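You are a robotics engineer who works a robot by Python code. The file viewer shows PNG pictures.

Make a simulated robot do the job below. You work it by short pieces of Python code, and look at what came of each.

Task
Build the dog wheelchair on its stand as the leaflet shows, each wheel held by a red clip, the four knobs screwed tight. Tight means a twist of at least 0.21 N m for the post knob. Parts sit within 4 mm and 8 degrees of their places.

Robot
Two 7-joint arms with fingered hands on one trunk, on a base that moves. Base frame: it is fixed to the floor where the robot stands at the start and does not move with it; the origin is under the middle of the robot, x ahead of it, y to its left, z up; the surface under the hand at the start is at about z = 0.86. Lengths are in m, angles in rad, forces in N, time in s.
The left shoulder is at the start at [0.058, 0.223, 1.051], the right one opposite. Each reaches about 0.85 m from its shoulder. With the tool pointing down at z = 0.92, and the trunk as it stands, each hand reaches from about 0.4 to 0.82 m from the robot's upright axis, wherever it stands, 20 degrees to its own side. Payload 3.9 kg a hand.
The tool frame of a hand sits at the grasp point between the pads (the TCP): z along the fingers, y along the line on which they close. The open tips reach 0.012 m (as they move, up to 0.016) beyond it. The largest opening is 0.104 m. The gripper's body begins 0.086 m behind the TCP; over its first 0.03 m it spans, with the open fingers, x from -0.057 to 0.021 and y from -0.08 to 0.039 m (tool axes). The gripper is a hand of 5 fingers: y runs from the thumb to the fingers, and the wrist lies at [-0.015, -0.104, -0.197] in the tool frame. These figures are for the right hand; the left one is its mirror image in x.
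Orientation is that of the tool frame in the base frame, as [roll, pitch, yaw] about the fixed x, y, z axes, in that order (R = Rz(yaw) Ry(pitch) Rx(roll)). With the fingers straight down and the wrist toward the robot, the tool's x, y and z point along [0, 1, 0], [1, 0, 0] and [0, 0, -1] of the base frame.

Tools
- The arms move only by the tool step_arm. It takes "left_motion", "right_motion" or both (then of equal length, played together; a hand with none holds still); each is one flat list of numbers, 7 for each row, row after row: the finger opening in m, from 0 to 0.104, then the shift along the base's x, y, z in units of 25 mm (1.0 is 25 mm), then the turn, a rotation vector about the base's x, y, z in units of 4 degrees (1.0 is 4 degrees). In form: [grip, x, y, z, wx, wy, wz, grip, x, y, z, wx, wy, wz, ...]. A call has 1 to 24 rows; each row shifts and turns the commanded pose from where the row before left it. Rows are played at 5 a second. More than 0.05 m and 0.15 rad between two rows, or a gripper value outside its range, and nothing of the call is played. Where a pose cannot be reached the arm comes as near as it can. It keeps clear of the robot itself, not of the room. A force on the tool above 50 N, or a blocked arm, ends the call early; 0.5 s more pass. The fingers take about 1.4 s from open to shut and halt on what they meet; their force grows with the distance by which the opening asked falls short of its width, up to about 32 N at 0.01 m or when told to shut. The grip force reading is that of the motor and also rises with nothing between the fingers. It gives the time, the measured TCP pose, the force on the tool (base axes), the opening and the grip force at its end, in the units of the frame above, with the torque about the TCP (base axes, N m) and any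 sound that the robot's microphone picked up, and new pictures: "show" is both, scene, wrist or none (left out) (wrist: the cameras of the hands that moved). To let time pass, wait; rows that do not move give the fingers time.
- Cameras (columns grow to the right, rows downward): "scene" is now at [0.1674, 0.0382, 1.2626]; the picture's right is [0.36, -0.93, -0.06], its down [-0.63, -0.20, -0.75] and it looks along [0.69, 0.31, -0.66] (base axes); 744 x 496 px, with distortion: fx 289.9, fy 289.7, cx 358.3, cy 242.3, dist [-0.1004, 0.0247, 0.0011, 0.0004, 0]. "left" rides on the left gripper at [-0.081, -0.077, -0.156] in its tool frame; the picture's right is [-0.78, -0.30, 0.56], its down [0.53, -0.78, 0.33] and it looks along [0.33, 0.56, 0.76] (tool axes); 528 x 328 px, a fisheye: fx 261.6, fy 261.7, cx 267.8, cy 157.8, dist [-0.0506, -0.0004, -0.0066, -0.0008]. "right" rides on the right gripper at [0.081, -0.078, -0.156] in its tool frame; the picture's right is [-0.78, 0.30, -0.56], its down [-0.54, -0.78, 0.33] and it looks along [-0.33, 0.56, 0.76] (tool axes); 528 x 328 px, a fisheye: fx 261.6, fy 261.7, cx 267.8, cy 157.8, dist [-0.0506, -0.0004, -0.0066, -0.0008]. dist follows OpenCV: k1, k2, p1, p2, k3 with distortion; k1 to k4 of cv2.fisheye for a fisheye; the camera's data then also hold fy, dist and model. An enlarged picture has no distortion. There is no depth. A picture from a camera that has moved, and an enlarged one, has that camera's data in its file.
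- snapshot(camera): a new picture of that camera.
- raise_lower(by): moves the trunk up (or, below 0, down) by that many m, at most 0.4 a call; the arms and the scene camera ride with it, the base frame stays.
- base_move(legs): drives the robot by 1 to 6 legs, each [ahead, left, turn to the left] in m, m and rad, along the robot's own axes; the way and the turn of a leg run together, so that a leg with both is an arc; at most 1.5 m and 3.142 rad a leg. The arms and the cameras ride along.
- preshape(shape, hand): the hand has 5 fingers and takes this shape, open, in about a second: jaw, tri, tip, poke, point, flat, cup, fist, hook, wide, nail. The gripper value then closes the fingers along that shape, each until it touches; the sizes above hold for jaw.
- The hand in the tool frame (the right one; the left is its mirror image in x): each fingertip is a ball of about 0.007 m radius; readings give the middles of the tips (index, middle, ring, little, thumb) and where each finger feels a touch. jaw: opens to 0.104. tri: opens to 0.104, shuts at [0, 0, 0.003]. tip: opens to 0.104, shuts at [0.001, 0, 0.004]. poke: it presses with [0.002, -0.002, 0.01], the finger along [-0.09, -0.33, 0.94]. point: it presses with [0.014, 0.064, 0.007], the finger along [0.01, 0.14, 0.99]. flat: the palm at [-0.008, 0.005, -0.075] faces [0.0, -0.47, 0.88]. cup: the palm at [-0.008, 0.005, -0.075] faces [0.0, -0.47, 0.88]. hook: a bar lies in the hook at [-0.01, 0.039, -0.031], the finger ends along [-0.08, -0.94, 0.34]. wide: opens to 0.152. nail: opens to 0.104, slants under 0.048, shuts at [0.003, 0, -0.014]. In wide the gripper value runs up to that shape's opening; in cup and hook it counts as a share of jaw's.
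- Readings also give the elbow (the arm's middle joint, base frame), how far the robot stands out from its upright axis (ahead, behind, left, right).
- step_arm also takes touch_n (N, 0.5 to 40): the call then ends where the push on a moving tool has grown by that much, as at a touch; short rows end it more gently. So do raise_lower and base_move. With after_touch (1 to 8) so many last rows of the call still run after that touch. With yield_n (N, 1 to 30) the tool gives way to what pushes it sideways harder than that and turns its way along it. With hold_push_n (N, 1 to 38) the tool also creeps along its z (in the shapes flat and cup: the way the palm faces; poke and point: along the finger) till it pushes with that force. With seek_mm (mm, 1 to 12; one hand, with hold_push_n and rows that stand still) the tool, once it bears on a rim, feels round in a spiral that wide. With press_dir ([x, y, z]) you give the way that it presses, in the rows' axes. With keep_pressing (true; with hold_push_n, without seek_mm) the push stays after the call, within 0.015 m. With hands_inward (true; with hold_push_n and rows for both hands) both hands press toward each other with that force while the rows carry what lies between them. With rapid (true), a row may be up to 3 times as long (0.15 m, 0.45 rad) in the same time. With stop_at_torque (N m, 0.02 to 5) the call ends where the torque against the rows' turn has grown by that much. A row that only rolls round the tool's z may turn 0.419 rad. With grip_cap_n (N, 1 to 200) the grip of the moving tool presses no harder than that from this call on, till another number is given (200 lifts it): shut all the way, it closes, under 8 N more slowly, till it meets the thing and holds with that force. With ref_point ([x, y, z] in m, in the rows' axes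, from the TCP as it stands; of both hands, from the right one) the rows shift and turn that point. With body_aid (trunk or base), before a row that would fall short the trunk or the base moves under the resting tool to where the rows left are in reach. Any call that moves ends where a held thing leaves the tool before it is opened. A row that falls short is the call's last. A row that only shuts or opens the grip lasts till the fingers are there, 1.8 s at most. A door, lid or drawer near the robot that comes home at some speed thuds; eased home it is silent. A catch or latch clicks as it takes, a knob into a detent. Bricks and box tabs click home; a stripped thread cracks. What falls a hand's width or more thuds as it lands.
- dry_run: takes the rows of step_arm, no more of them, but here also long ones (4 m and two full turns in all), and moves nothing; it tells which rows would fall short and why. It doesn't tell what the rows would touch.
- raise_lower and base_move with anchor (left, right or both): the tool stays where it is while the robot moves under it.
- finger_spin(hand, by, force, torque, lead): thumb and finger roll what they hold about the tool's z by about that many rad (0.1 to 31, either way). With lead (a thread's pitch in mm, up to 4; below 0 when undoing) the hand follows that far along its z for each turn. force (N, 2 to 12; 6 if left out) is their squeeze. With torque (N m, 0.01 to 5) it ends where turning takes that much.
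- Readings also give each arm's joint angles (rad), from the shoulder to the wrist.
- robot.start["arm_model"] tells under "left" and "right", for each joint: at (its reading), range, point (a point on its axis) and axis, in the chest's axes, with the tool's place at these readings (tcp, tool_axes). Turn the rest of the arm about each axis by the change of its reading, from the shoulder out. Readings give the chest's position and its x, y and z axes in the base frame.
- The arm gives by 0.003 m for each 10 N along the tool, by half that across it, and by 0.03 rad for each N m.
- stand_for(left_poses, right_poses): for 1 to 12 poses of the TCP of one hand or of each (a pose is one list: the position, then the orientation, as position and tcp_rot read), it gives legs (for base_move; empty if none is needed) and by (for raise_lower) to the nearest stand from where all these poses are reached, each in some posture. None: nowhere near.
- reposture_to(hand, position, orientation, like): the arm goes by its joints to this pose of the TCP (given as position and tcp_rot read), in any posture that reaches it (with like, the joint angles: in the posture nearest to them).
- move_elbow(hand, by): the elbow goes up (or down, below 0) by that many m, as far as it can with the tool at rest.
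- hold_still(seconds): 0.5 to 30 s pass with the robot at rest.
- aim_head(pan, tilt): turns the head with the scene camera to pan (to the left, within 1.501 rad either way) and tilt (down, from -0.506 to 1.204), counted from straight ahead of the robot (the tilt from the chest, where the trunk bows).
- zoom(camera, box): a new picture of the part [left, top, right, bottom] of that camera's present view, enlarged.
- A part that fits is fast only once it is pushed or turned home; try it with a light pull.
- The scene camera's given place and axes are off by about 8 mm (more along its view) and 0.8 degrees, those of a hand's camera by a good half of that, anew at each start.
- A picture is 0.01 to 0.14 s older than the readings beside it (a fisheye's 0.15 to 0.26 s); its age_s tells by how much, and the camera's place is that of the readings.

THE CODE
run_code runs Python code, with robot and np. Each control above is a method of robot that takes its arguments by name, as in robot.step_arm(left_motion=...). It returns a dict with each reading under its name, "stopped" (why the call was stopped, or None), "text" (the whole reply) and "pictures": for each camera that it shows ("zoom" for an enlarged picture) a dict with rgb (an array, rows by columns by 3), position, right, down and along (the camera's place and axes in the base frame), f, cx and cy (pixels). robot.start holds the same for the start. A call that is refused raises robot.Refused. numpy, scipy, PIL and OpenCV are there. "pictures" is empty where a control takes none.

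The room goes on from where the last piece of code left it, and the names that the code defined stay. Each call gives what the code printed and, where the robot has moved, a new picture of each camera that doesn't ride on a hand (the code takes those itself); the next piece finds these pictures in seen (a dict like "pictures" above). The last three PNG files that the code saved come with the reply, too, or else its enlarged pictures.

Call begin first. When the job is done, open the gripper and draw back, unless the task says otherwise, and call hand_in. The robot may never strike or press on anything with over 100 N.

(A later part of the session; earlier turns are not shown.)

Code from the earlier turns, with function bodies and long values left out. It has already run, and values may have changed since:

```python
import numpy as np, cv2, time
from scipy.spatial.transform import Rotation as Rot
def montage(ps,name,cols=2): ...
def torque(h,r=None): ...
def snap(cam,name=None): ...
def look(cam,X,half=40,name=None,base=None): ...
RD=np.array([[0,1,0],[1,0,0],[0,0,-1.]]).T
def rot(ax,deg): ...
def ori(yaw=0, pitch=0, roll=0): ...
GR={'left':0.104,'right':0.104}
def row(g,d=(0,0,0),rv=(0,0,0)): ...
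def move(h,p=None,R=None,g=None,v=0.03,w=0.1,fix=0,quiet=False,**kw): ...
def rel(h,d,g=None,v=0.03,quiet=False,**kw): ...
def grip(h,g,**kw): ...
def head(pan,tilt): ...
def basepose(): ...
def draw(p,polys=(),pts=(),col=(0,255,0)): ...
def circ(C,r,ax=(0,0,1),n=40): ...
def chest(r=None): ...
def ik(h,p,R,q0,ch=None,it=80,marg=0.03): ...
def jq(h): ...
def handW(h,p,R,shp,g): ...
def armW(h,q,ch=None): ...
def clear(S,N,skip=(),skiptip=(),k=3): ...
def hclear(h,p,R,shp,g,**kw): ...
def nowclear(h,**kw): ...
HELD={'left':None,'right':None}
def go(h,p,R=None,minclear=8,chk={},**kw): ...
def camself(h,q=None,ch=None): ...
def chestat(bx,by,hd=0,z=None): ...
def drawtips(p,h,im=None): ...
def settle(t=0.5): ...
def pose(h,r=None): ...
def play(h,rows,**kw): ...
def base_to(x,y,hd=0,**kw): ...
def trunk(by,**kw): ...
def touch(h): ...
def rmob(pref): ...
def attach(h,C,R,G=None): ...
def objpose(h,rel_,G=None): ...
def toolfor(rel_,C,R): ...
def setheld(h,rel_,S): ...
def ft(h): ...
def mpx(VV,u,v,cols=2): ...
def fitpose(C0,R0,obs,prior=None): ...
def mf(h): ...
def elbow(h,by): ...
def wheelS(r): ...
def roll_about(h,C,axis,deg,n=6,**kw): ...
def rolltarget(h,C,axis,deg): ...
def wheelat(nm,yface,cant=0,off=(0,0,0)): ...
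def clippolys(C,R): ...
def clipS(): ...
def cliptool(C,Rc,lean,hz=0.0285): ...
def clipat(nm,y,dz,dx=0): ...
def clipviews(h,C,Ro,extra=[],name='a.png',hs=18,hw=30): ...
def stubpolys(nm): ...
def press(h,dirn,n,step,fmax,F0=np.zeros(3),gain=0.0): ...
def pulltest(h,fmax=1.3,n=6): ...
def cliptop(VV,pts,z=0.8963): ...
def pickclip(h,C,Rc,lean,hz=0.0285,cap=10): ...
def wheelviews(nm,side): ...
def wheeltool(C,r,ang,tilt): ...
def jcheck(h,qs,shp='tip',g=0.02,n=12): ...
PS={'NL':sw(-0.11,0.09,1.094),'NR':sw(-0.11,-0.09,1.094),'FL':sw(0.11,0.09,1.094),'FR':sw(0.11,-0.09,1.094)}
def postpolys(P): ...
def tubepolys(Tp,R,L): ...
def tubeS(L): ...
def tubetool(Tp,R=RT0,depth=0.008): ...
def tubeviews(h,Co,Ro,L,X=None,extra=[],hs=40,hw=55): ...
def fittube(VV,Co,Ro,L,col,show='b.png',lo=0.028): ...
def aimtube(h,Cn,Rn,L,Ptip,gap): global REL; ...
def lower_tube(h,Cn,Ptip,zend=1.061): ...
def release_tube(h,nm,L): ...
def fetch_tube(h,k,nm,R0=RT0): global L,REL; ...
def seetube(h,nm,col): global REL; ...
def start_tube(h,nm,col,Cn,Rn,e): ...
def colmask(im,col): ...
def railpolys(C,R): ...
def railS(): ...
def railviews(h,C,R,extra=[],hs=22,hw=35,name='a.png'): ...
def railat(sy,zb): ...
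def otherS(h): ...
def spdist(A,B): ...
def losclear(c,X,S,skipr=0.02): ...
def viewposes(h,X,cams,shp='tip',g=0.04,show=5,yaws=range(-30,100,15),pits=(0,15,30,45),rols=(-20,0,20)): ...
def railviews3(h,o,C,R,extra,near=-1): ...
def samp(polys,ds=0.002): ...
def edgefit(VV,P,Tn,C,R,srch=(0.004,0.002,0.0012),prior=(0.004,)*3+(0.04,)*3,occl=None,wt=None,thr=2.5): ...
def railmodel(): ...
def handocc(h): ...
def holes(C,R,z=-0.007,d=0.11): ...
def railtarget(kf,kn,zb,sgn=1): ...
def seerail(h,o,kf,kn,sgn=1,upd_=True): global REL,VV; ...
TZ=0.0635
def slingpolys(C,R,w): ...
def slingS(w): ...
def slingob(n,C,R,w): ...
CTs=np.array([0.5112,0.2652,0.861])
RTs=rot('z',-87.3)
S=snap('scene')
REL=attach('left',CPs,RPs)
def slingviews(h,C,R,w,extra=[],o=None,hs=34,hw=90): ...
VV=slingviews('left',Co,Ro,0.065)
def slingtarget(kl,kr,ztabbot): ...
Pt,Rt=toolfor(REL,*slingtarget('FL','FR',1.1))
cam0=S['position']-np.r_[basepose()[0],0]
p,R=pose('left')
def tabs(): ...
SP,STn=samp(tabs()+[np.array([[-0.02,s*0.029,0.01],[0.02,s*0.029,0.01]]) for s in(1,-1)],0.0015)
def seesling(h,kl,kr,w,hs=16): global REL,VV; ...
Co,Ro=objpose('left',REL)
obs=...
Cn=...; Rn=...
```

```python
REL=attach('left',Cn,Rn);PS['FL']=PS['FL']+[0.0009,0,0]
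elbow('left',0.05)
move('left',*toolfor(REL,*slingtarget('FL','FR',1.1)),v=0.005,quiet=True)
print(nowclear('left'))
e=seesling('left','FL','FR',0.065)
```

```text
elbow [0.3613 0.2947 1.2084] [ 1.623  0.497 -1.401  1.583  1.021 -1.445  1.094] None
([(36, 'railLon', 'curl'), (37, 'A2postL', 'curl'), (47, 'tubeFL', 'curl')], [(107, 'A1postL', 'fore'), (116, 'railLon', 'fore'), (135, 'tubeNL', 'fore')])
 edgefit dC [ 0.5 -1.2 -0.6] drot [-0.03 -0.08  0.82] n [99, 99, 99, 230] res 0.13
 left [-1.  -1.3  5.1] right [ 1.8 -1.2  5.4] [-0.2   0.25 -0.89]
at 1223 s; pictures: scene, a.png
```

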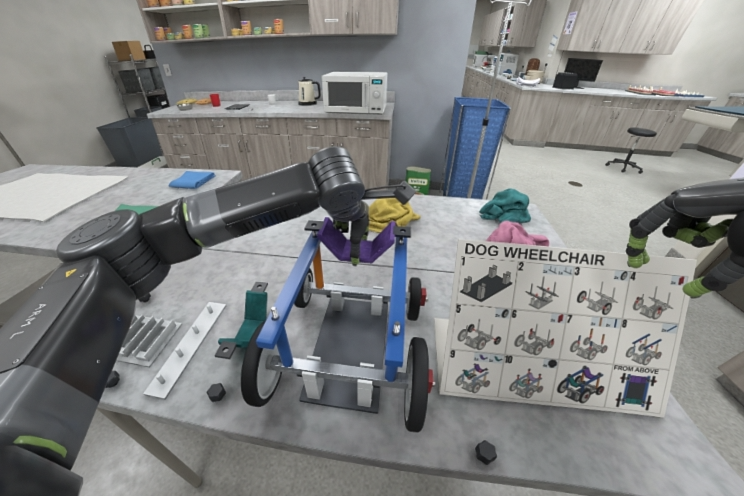

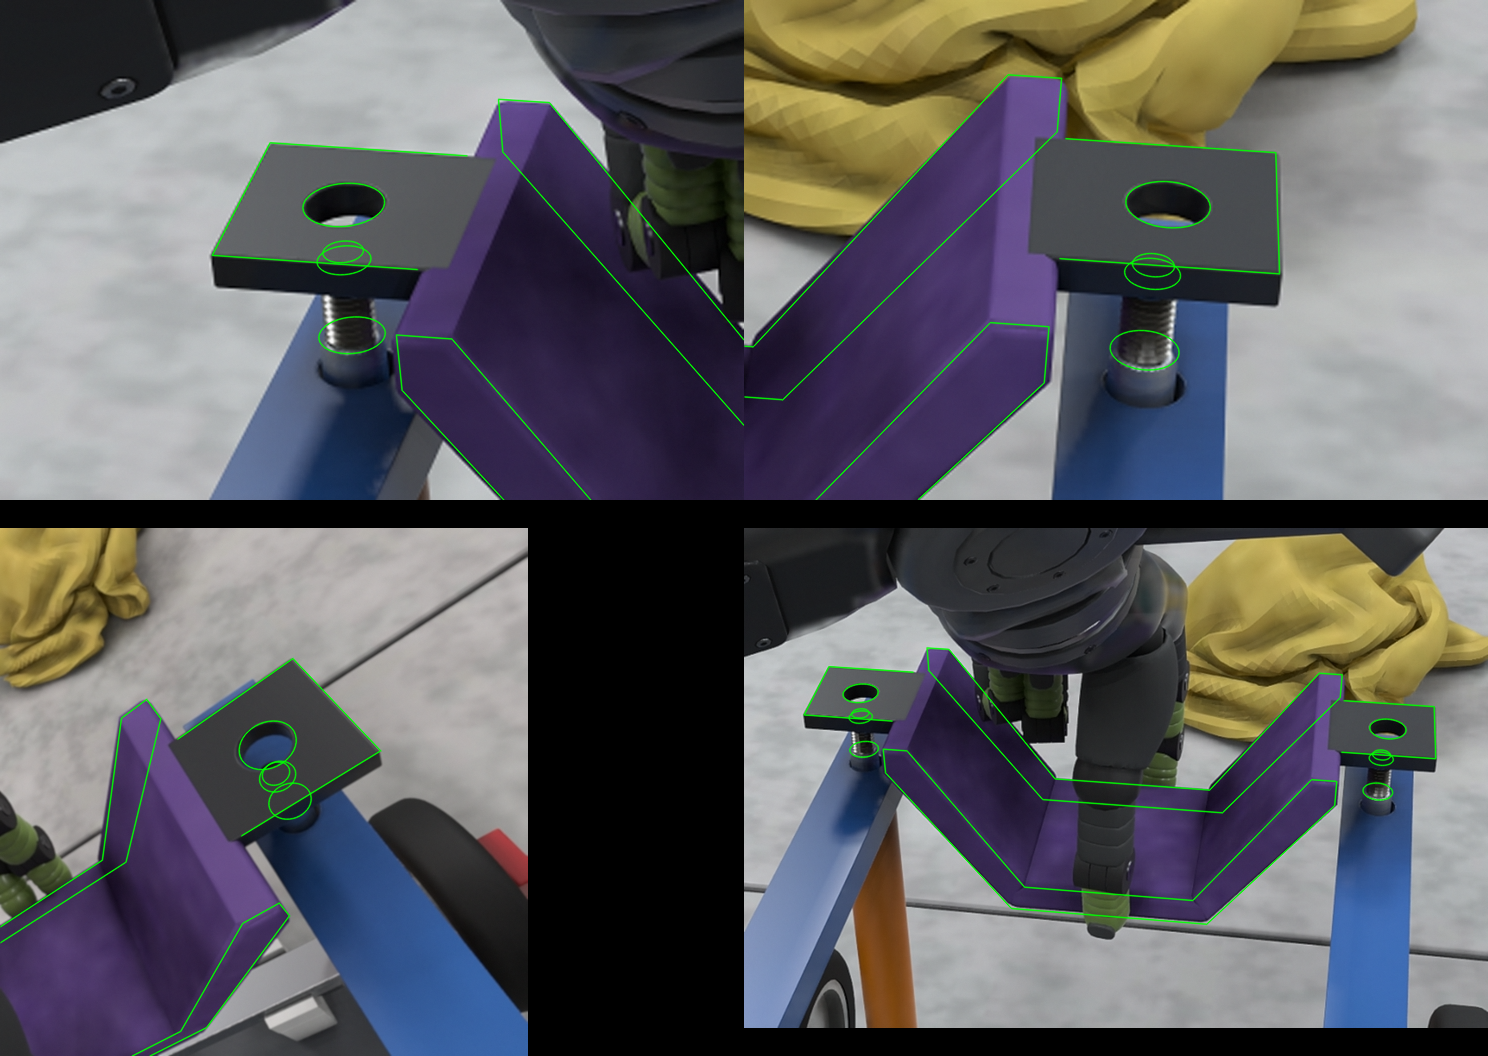

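```python
C_,R_=slingtarget('FL','FR',1.098);C_[1]+=0.0003
move('left',*toolfor(REL,C_,R_),v=0.005,quiet=True)
e=seesling('left','FL','FR',0.065)
assert max(np.linalg.norm(x[:2]) for x in e)<0.002
for i in range(3):
    play('left',[row(GR['left'],(0,0,-0.002))]*2+[row(GR['left'])]*3);F=mf('left');print(F,torque('left').round(2))
    if F[2]>0.3: break
e=seesling('left','FL','FR',0.065)
```

```text
edgefit dC [-0.6  0.2  0.7] drot [-0.06 -0.01 -0.33] n [99, 99, 103, 230] res 0.08
 left [-0.8  0.6  4.5] right [-0.8  0.6  4.7] [ 0.33 -0.31 -0.65]
[ 0.05  0.03 -0.77] [-0.05 -0.03  0.  ]
[-0.08  0.03 -0.65] [-0.06  0.03 -0.01]
[ 0.26 -0.05 -0.71] [-0.   -0.05  0.01]
 edgefit dC [-0.3  0.5  0.6] drot [-0.07  0.01 -0.07] n [92, 94, 101, 210] res 0.11
 left [-0.8  1.3 -6.2] right [-1.1  1.3 -5.8] [-0.23  0.37 -0.67]
at 1228 s; pictures: scene, a.png
```

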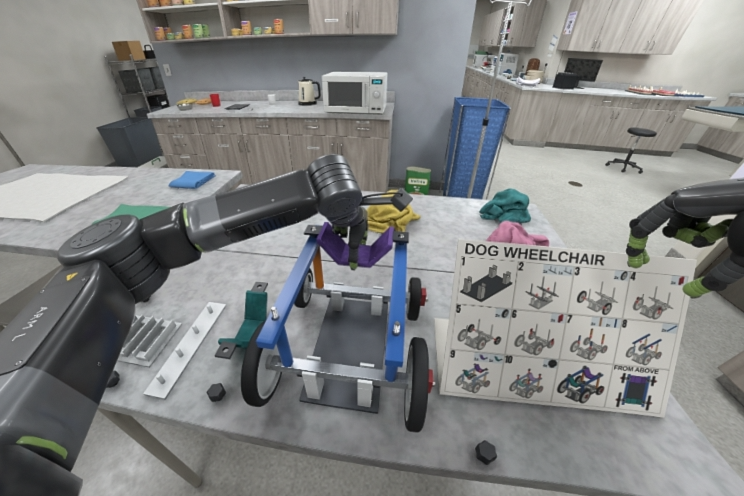

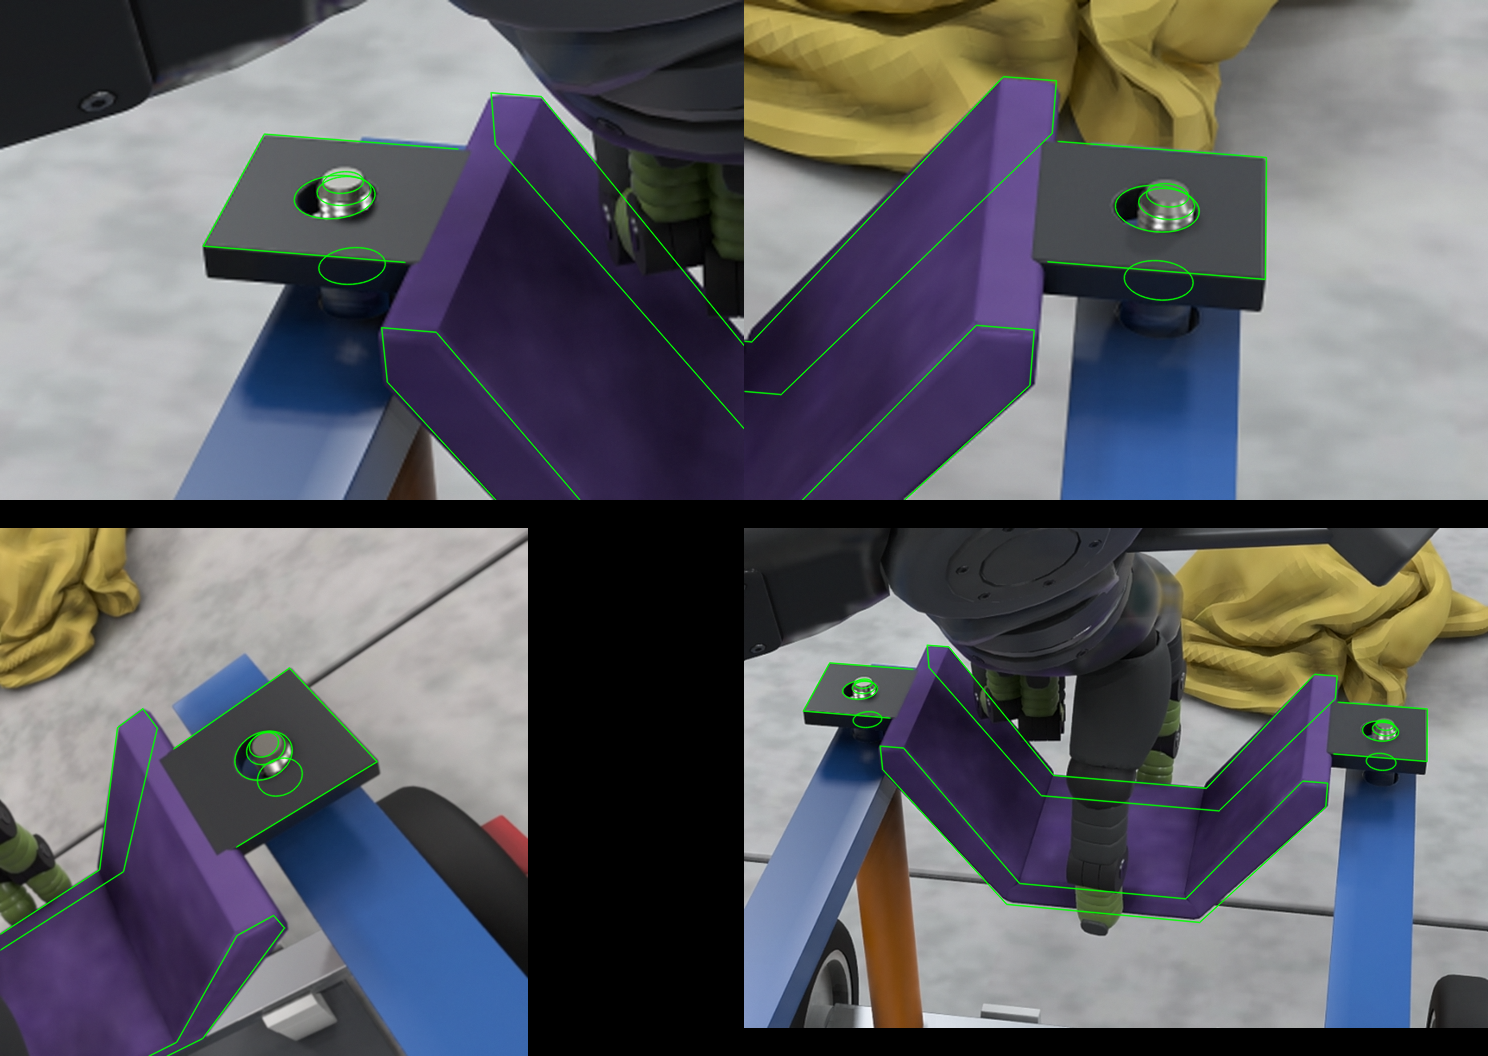

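```python
g=GR['left']
play('left',[row(g,(0.001,-0.0013,-0.002))]+[row(g)]*3)
for i in range(11):
    play('left',[row(g,(0,0,-0.0015))]+[row(g)]*3);F=mf('left');print(F,torque('left').round(2),objpose('left',REL)[0][2]+TZ)
    if F[2]>0.5: break
e=seesling('left','FL','FR',0.065)
if max(x[2] for x in e)<-0.018:
    Cs,Rs=objpose('left',REL);grip('left',0.086);REL=attach('left',Cs,Rs);e=seesling('left','FL','FR',0.065)
```

```text
[ 0.13 -0.19 -0.95] [-0.02  0.06  0.  ] 1.0884730727508591
[-0.15 -0.06 -0.82] [ 0.02 -0.01  0.01] 1.0870514661036137
[-0.42  0.16 -0.22] [ 0.02  0.04 -0.01] 1.0856593178045406
[-0.77 -0.05 -0.22] [-0.04 -0.04 -0.01] 1.0840706814621393
[-0.46  0.47 -0.98] [-0.02 -0.01 -0.01] 1.08256656944888
[-0.73  0.13 -0.34] [ 0.06 -0.03  0.05] 1.08117059203915
[-0.8   0.54  1.91] [ 0.01 -0.04  0.  ] 1.0799689058835131
 edgefit dC [ 0.2 -0.8  0.4] drot [ 0.11  0.07 -0.06] n [84, 104, 95, 197] res 0.1
 left [  0.3  -0.8 -17.7] right [ -0.2  -0.8 -17.6] [-0.65  1.1   2.47]
at 1236 s; pictures: scene, a.png
```

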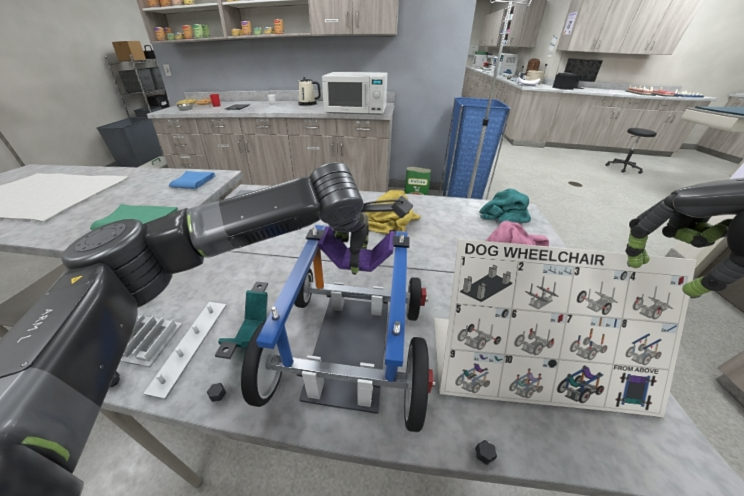

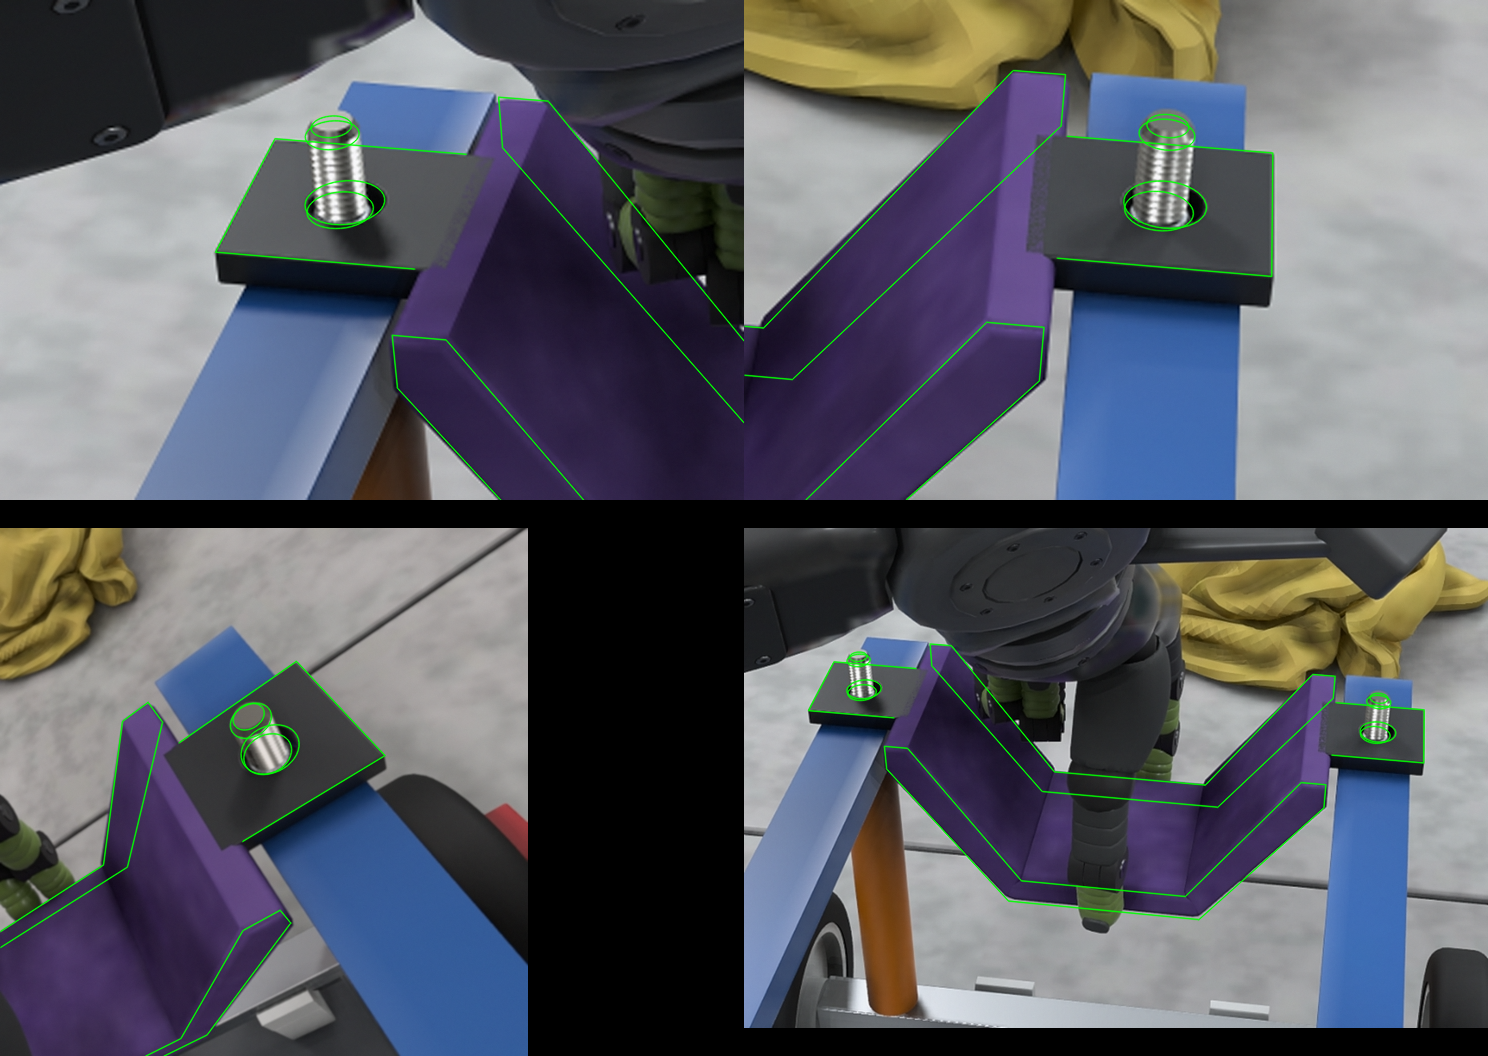

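```python
Cs,Rs=objpose('left',REL)
play('left',[row(GR['left'],(0,0.0005,0.0007))]);grip('left',0.086);HELD['left']=None
slingob('purple',Cs,Rs,0.065)
rel('left',(0,0,0.07),v=0.012,quiet=True);p,R=pose('left');go('left',[p[0],p[1],1.17],R,quiet=True)
go('left',[0.5,0.22,1.2],ori(-40),quiet=True)
trunk(0.07)
base_to(0.07,0.34,0)
head(-0.1,0.85)
Rg=RTs@RD;Pg=np.r_[CTs[:2],0.872]
print(hclear('left',Pg,Rg,'tri',0.072,k=6))
grip('left',0.072)
go('left',Pg+[0,0.03,0.3],Rg,quiet=True)
go('left',Pg+[0,0,0.12],Rg,quiet=True)
go('left',Pg+[0,0,0.015],Rg,v=0.015,minclear=4);print(jq('left'),camself('left'),nowclear('left'))
move('left',Pg-[0,0,0.002],Rg,v=0.002,touch_n=1.5)
settle();S=snap('scene');B=snap('left')
VV=[look('scene',CTs+[0,0,0.02],42,base=S),look('left',CTs,75,base=B)]
montage(VV+[drawtips(dict(v,rgb=draw(v,slingpolys(CTs,RTs,0.05))),'left') for v in VV],'a.png');ft('left');print(mf('left'));touch('left')
```

```text
left p [0.6294 0.0309 1.0274] yaw,pitch,roll 1.4 -0.5 -1.0 F [ 0.4 -0.8  0.1] T [0.01 0.01 0.01] gap 0.0863 gf 0.0
trunk [ 0.0226 -0.0679  1.2642] [-0.378, 0.013] None
base [0.0747 0.3373] 0.6 None
[(0, 'table', 'tipF'), (10, 'tealS1', 'curl'), (11, 'tealF', 'tipT'), (18, 'tealS-1', 'tipF'), (23, 'tealT1', 'curl'), (45, 'wNL', 'finger')]
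left p [0.5212 0.6229 1.2701] yaw,pitch,roll -40.0 0.3 0.1 F [ 0.  -0.6 -0.8] T [-0.02  0.03 -0.01] gap 0.0728 gf 0.0
left p [0.5103 0.2657 0.8868] yaw,pitch,roll -87.1 0.0 -0.2 F [-0.7  0.1  0.2] T [-0.    0.03  0.  ] gap 0.0728 gf 0.1
[ 0.887  0.216 -1.122  1.4    1.218 -1.129 -0.607] 41 ([(14, 'tealF', 'tipF'), (15, 'table', 'tipF'), (19, 'tealS1', 'curl')], [(126, 'pegO1', 'fore'), (132, 'pegO2', 'fore'), (135, 'pegB2', 'fore')])
  > stopped in row 9 (left hand): the force on the tool changed by as much as was asked; the commanded pose now lies on the row's line, as far along as the tool got
STOPPED: stopped in row 9 (left hand): the force on the tool changed by as much as was asked; the commanded pose now lies on the row's line, as far along as the tool got
left p [0.5109 0.266  0.8723] yaw,pitch,roll -87.0 0.1 0.2 F [0.  1.1 1.1] T [-0.03 -0.01 -0.01] gap 0.0727 gf 0.0
t 1260.8 I [-9.  43.3  4.1] M [ 8.7 42.7  3.6] T [  0.4 -44.1   3.9] gf 0.1 F [-0.3  0.7  1.8]
[-0.15  0.06  1.05]
left touch ['left_touch: [-, [0.0116, 0.0433, 0.0121], -, -, -]'] tips [[-0.009, 0.0433, 0.0041], [0.0087, 0.0427, 0.0036], [0.0004, -0.0441, 0.0039]]
at 1261 s; pictures: scene, a.png
```

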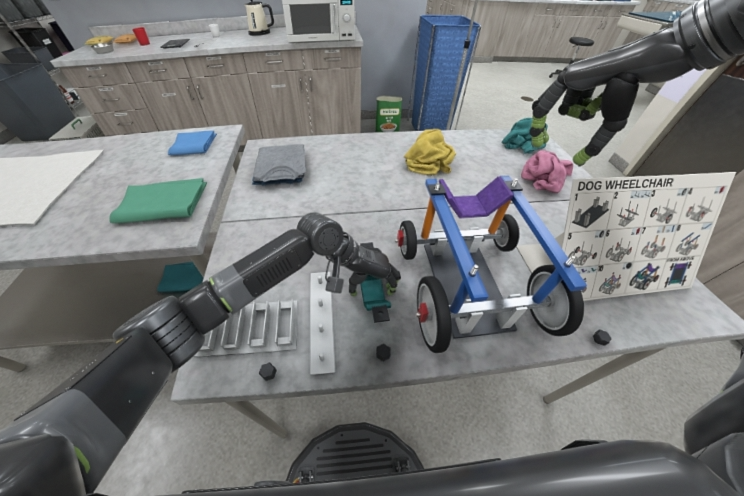

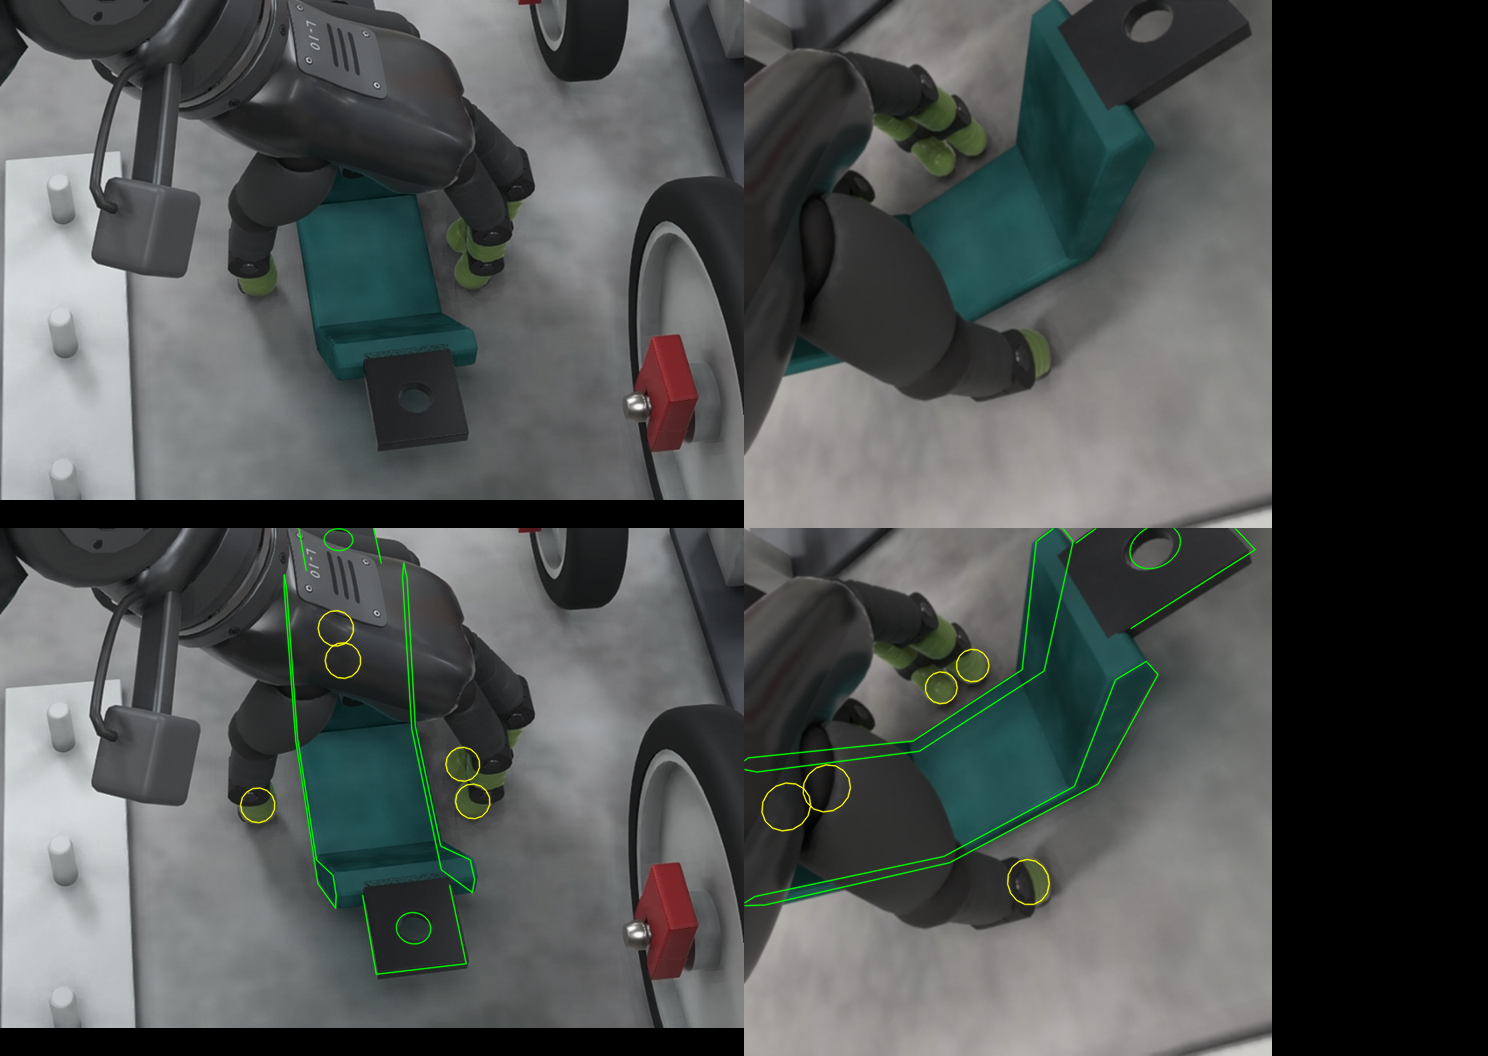

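```python
grip('left',0.056,grip_cap_n=9);grip('left',0.02,grip_cap_n=9);ft('left');touch('left')
REL=attach('left',CTs,RTs);setheld('left',REL,slingS(0.05));rmob('teal')
rel('left',(0,0,0.015),v=0.003);ft('left');touch('left')
Co,Ro=objpose('left',REL);VV=slingviews('left',Co,Ro,0.05,hs=45);print(mf('left'))
Pt,Rt=toolfor(REL,*slingtarget('NL','NR',1.1))
for b in [(-0.1,-0.05,0),(-0.15,-0.07,0),(-0.1,0.03,0)]:
  for cz in (1.27,1.2):
    ch=chestat(*b,z=cz);q,ok=ik('left',Pt,Rt,np.array([1.62,0.5,-1.4,1.58,1.02,-1.44,1.09]),ch);c=rot('z',b[2])@cam0+[b[0],b[1],cz-1.2647]
    A=armW('left',q,ch);Sx=np.vstack([handW('left',Pt,Rt,'tri',0.063)[0],A[0]])
    print(b,cz,ok,q.round(2),'los',[round(1000*losclear(c,PS[k]+[0,0,0.01],Sx)) for k in('NL','NR')],clear(*A,k=1))
```

```text
left p [0.5115 0.2662 0.8721] yaw,pitch,roll -87.0 0.0 0.2 F [ 0.7 -0.9  0.5] T [-0.   -0.01 -0.02] gap 0.0559 gf 0.1
left p [0.5115 0.2662 0.8721] yaw,pitch,roll -87.0 0.0 0.2 F [-0.1 -0.6  0.4] T [-0.04  0.    0.  ] gap 0.0473 gf 9.3
t 1264.1 I [-7.9 30.6  3.7] M [ 9.1 30.9  3.8] T [  0.4 -30.3   3.2] gf 9.3 F [-0.1 -0.6  0.4]
left touch ['left_touch: [[-0.0086, 0.0272, 0.0048], [0.009, 0.0259, 0.0041], -, -, [-0.0008, -0.0261, 0.0031]]'] tips [[-0.0079, 0.0306, 0.0037], [0.0091, 0.0309, 0.0038], [0.0004, -0.0303, 0.0032]]
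left p [0.5114 0.2666 0.8876] yaw,pitch,roll -87.0 0.0 0.2 F [ 0.1 -0.1 -1.6] T [ 0.03  0.   -0.03] gap 0.0473 gf 9.1
t 1265.5 I [-9.2 31.2  3.6] M [ 7.8 31.2  4.2] T [  0.3 -32.2   3.1] gf 9.1 F [ 0.1 -0.1 -1.6]
left touch ['left_touch: [[-0.0087, 0.0254, 0.0038], [0.0084, 0.0259, 0.0042], -, -, [0.0002, -0.026, 0.003]]'] tips [[-0.0092, 0.0312, 0.0036], [0.0078, 0.0312, 0.0042], [0.0003, -0.0322, 0.0031]]
[-0.24  0.29 -0.28]
(-0.1, -0.05, 0) 1.27 True [ 1.46  0.55 -1.5   1.84  0.86 -1.44  1.34] los [-3, 9] [(150, 'railLon', 'fore')]
(-0.1, -0.05, 0) 1.2 True [ 1.58  0.55 -1.43  1.84  0.99 -1.53  1.28] los [12, 23] [(143, 'railLon', 'fore')]
(-0.15, -0.07, 0) 1.27 True [ 1.46  0.54 -1.49  1.66  0.88 -1.34  1.19] los [3, 16] [(153, 'railLon', 'fore')]
(-0.15, -0.07, 0) 1.2 True [ 1.57  0.54 -1.42  1.65  1.   -1.44  1.13] los [16, 29] [(148, 'railLon', 'fore')]
(-0.1, 0.03, 0) 1.27 True [ 1.48  0.32 -1.53  1.71  0.85 -1.49  1.43] los [-5, 16] [(148, 'railLon', 'fore')]
(-0.1, 0.03, 0) 1.2 True [ 1.59  0.31 -1.45  1.7   0.97 -1.58  1.37] los [9, 28] [(141, 'railLon', 'fore')]
at 1266 s; pictures: scene, a.png
```

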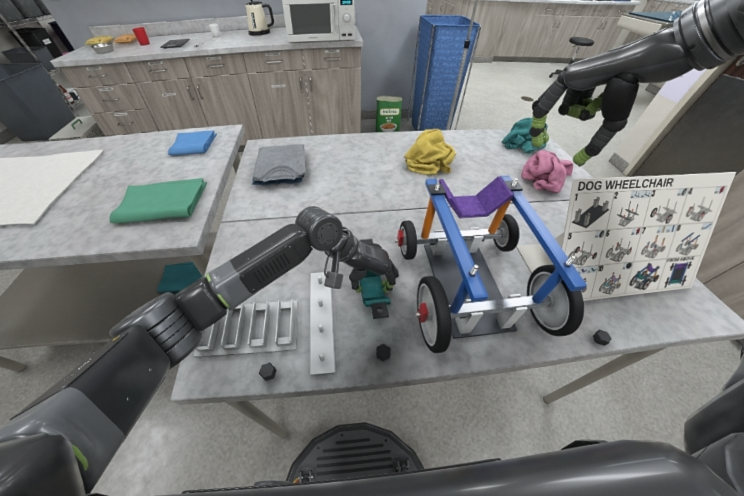

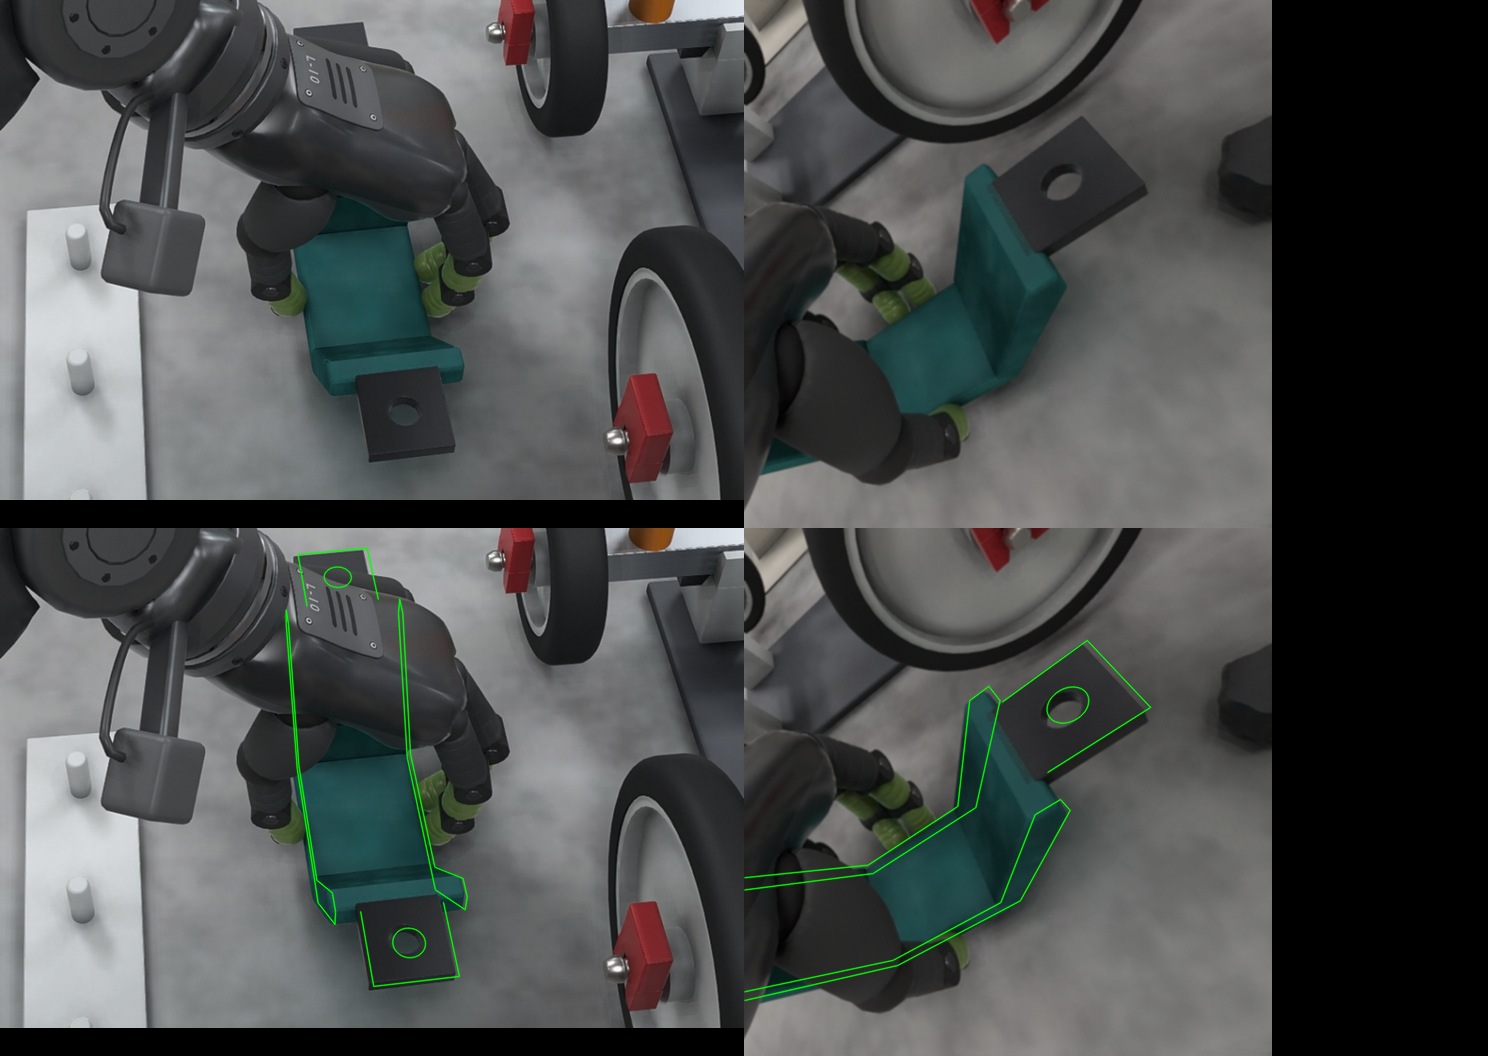

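```python
Cn,Rn=edgefit(VV,SP,STn,Co,Ro,srch=(0.003,0.0015,0.001),occl=handocc('left'),prior=(0.002,)*3+(0.01,)*3);REL=attach('left',Cn,Rn)
p,R=pose('left');go('left',[p[0],p[1]+0.02,1.0],R,quiet=True);go('left',[0.54,0.36,1.2],R,quiet=True)
go('left',[0.58,0.42,1.22],ori(0),w=0.07,quiet=True)
base_to(-0.13,-0.06,0)
trunk(-0.06)
head(0.15,0.6)
go('left',*toolfor(REL,*slingtarget('NL','NR',1.17)),quiet=True)
elbow('left',0.05)
go('left',*toolfor(REL,*slingtarget('NL','NR',1.115)),v=0.01,minclear=2)
print(jq('left'),nowclear('left'))
e=seesling('left','NL','NR',0.05,hs=17)
```

```text
edgefit dC [1.2 2.2 1.1] drot [0.23 0.65 0.14] n [85, 122] res 0.13
base [-0.1305 -0.0705] 0.5 None
trunk [-0.1485 -0.0737  1.1983] [-0.315, 0.076] None
elbow [0.1852 0.2972 1.2102] [ 1.606  0.494 -1.213  1.707  1.012 -1.669  1.084] None
left p [0.4069 0.0261 1.065 ] yaw,pitch,roll 1.2 -0.1 0.7 F [ 0.4  0.5 -1.3] T [-0.01 -0.02  0.01] gap 0.0458 gf 8.6
[ 1.503  0.52  -1.26   1.756  0.935 -1.6    1.126] ([(42, 'A1postL', 'curl'), (47, 'railLon', 'curl'), (59, 'tubeNL', 'curl')], [(147, 'railLon', 'fore'), (154, 'A1postL', 'fore'), (177, 'tubeNL', 'fore')])
 edgefit dC [ 1.1  0.5 -1.5] drot [ 1.17 -1.08  0.52] n [73, 99, 105, 196] res 0.09
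 left [-0.5 -0.9 21.2] right [ 0.8 -0.4 17.8] [ 0.32  0.17 -0.53]
at 1285 s; pictures: scene, a.png
```

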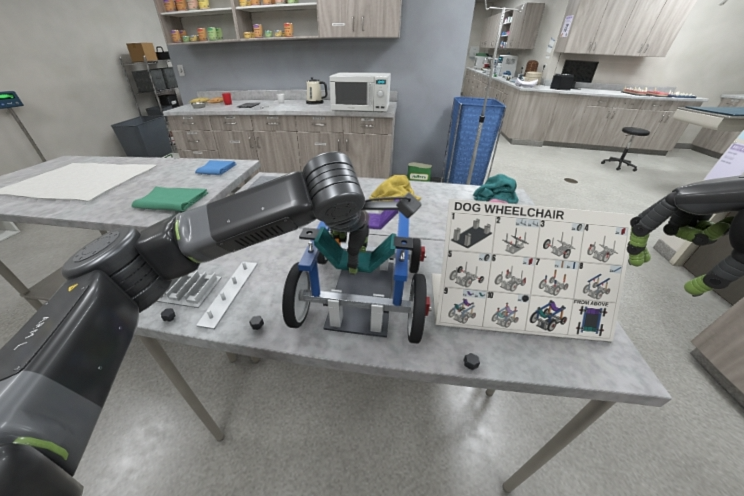

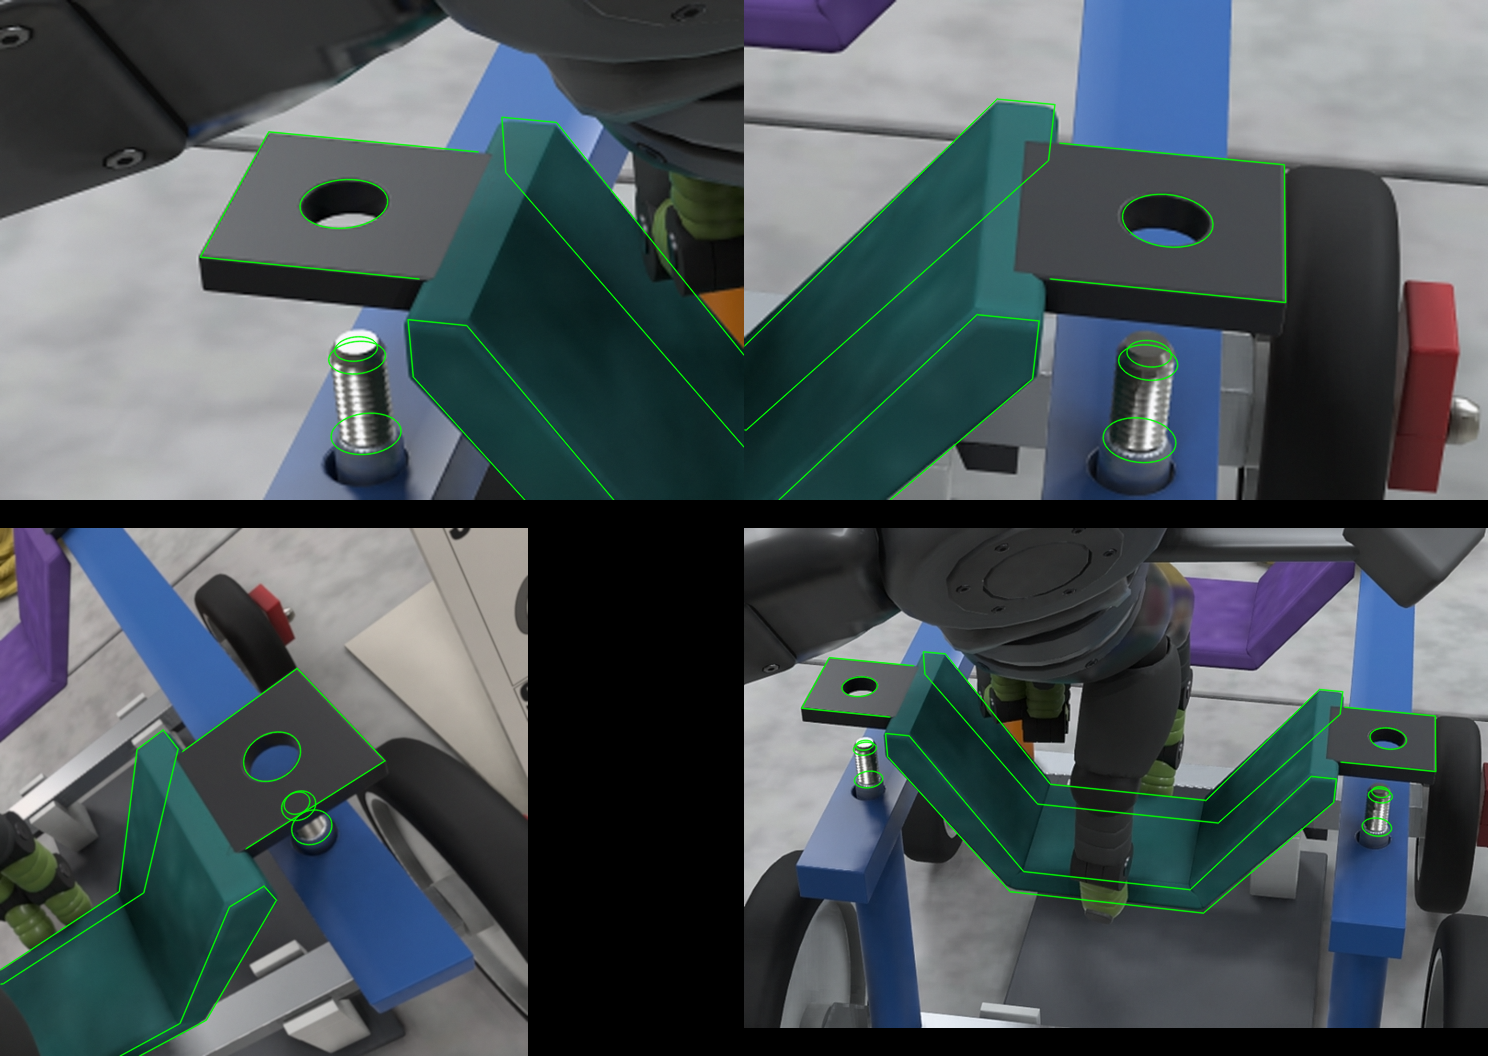

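```python
for zz in (1.101,1.099):
    C_,R_=slingtarget('NL','NR',zz);C_[1]+=0.0002;C_[0]+=0.0003
    move('left',*toolfor(REL,C_,R_),v=0.005,quiet=True)
    e=seesling('left','NL','NR',0.05,hs=17)
    if max(np.linalg.norm(x[:2]) for x in e)<0.0012: break
assert max(np.linalg.norm(x[:2]) for x in e)<0.002
g=GR['left']
for i in range(3):
    play('left',[row(g,(0,0,-0.0022))]*2+[row(g)]*3);F=mf('left');print(F,torque('left').round(2))
    if F[2]>0.3: break
e=seesling('left','NL','NR',0.05,hs=17)
```

```text
edgefit dC [-0.1  0.   0.2] drot [-0.03  0.22  0.  ] n [78, 99, 100, 199] res 0.08
 left [0.1 0.1 7.4] right [-0.2  0.5  7.5] [ 0.17 -0.24 -0.37]
[-0.29  0.03 -0.44] [ 0.03  0.   -0.02]
[-0.25 -0.18 -0.55] [ 0.01 -0.   -0.04]
[-0.19 -0.04 -0.65] [-0.   -0.01 -0.01]
 edgefit dC [0.2 0.5 0.5] drot [-0.2  -0.12 -0.33] n [56, 95, 112, 162] res 0.13
 left [-0.3  0.9 -5.4] right [-1.7  1.3 -4.7] [ 0.09  0.22 -0.96]
at 1291 s; pictures: scene, a.png
```

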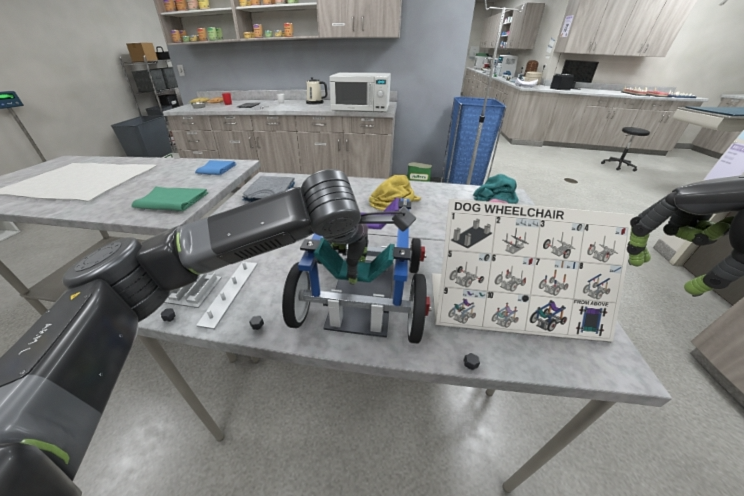

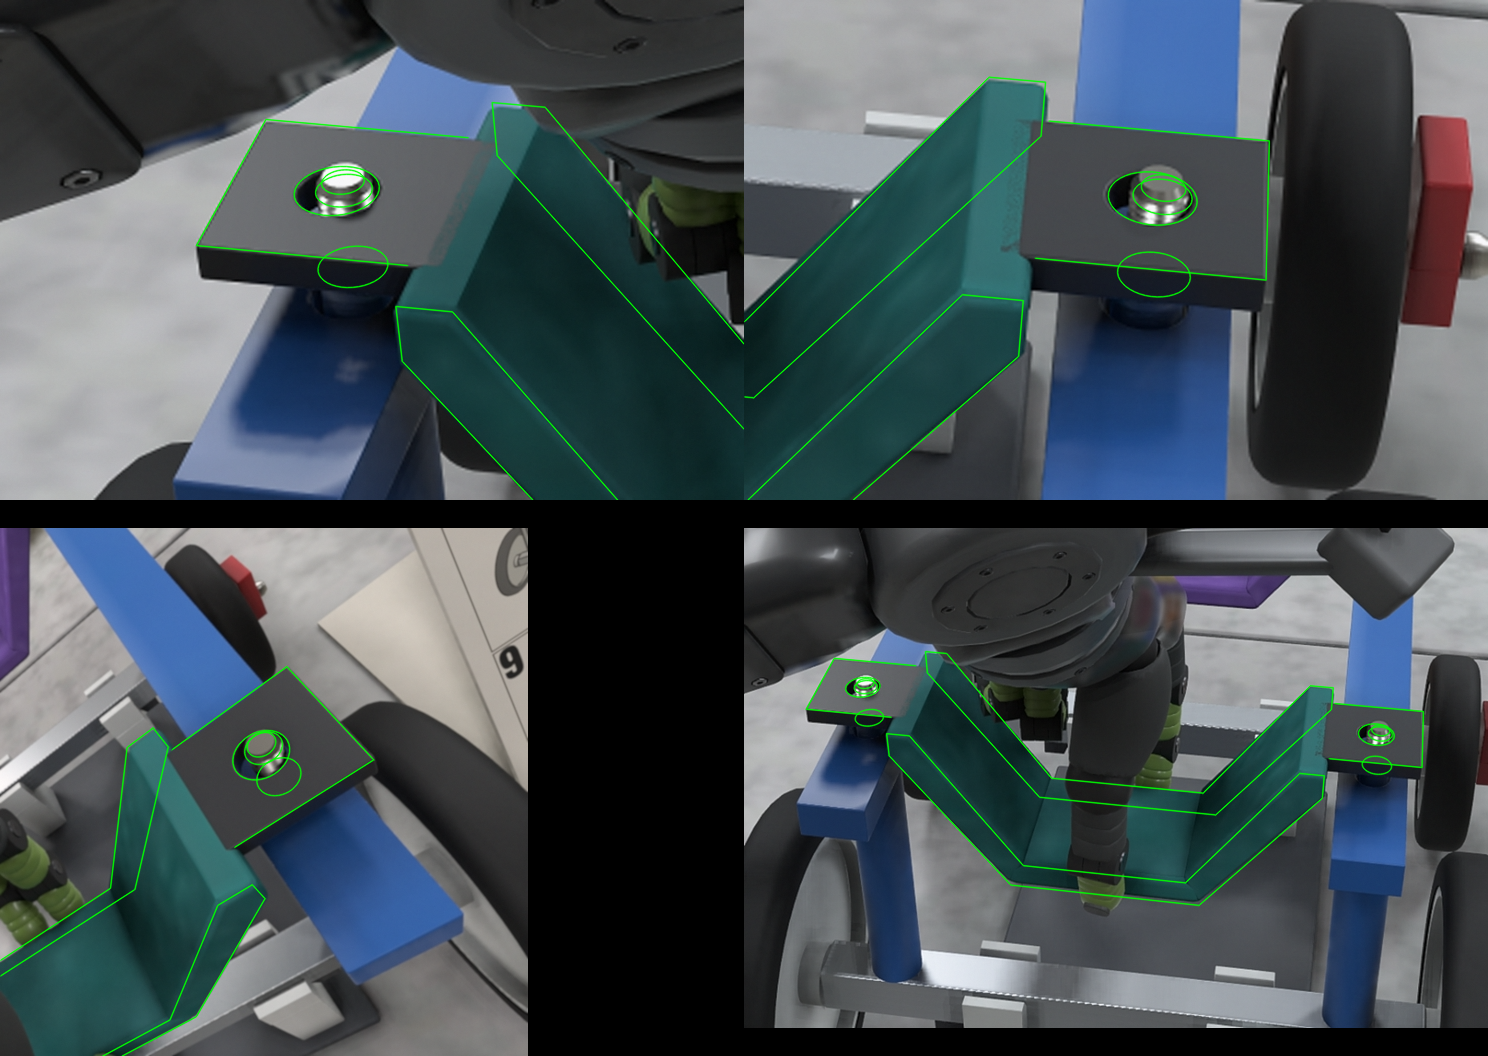

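```python
play('left',[row(g,(0.001,-0.0008,-0.002),(0,0,0.25))]+[row(g)]*3)
for i in range(11):
    play('left',[row(g,(0,0,-0.0015))]+[row(g)]*3);F=mf('left');print(F,torque('left').round(2),objpose('left',REL)[0][2]+TZ)
    if F[2]>0.5: break
e=seesling('left','NL','NR',0.05,hs=17)
if max(x[2] for x in e)<-0.0168:
    Cs,Rs=objpose('left',REL);play('left',[row(g,(0,0,0.0005))]);grip('left',0.072);REL=attach('left',Cs,Rs);e=seesling('left','NL','NR',0.05,hs=17)
```

```text
[-0.52 -0.27 -0.05] [ 0.03 -0.03 -0.01] 1.0895322828184213
[-0.4  -0.1  -0.82] [ 0.   -0.03 -0.04] 1.088191865128827
[-0.12  0.16 -1.  ] [0.02 0.   0.03] 1.086649137570411
[-0.02 -0.01 -0.62] [ 0.02 -0.01  0.02] 1.0850068082391924
[-0.72  0.36  0.05] [-0.   -0.05 -0.01] 1.0836337835020444
[-0.4   0.3   0.04] [ 0.   -0.03  0.  ] 1.0819744912866271
[-0.12  0.08  0.75] [ 0.   -0.06  0.01] 1.0806081345421674
 edgefit dC [-1.3  0.6  0.8] drot [ 0.83 -0.47  0.98] n [28, 98, 110, 155] res 0.1
 left [ -2.5  -0.2 -15.5] right [  0.7   0.3 -17.6] [-0.3   0.    0.99]
at 1299 s; pictures: scene, a.png
```

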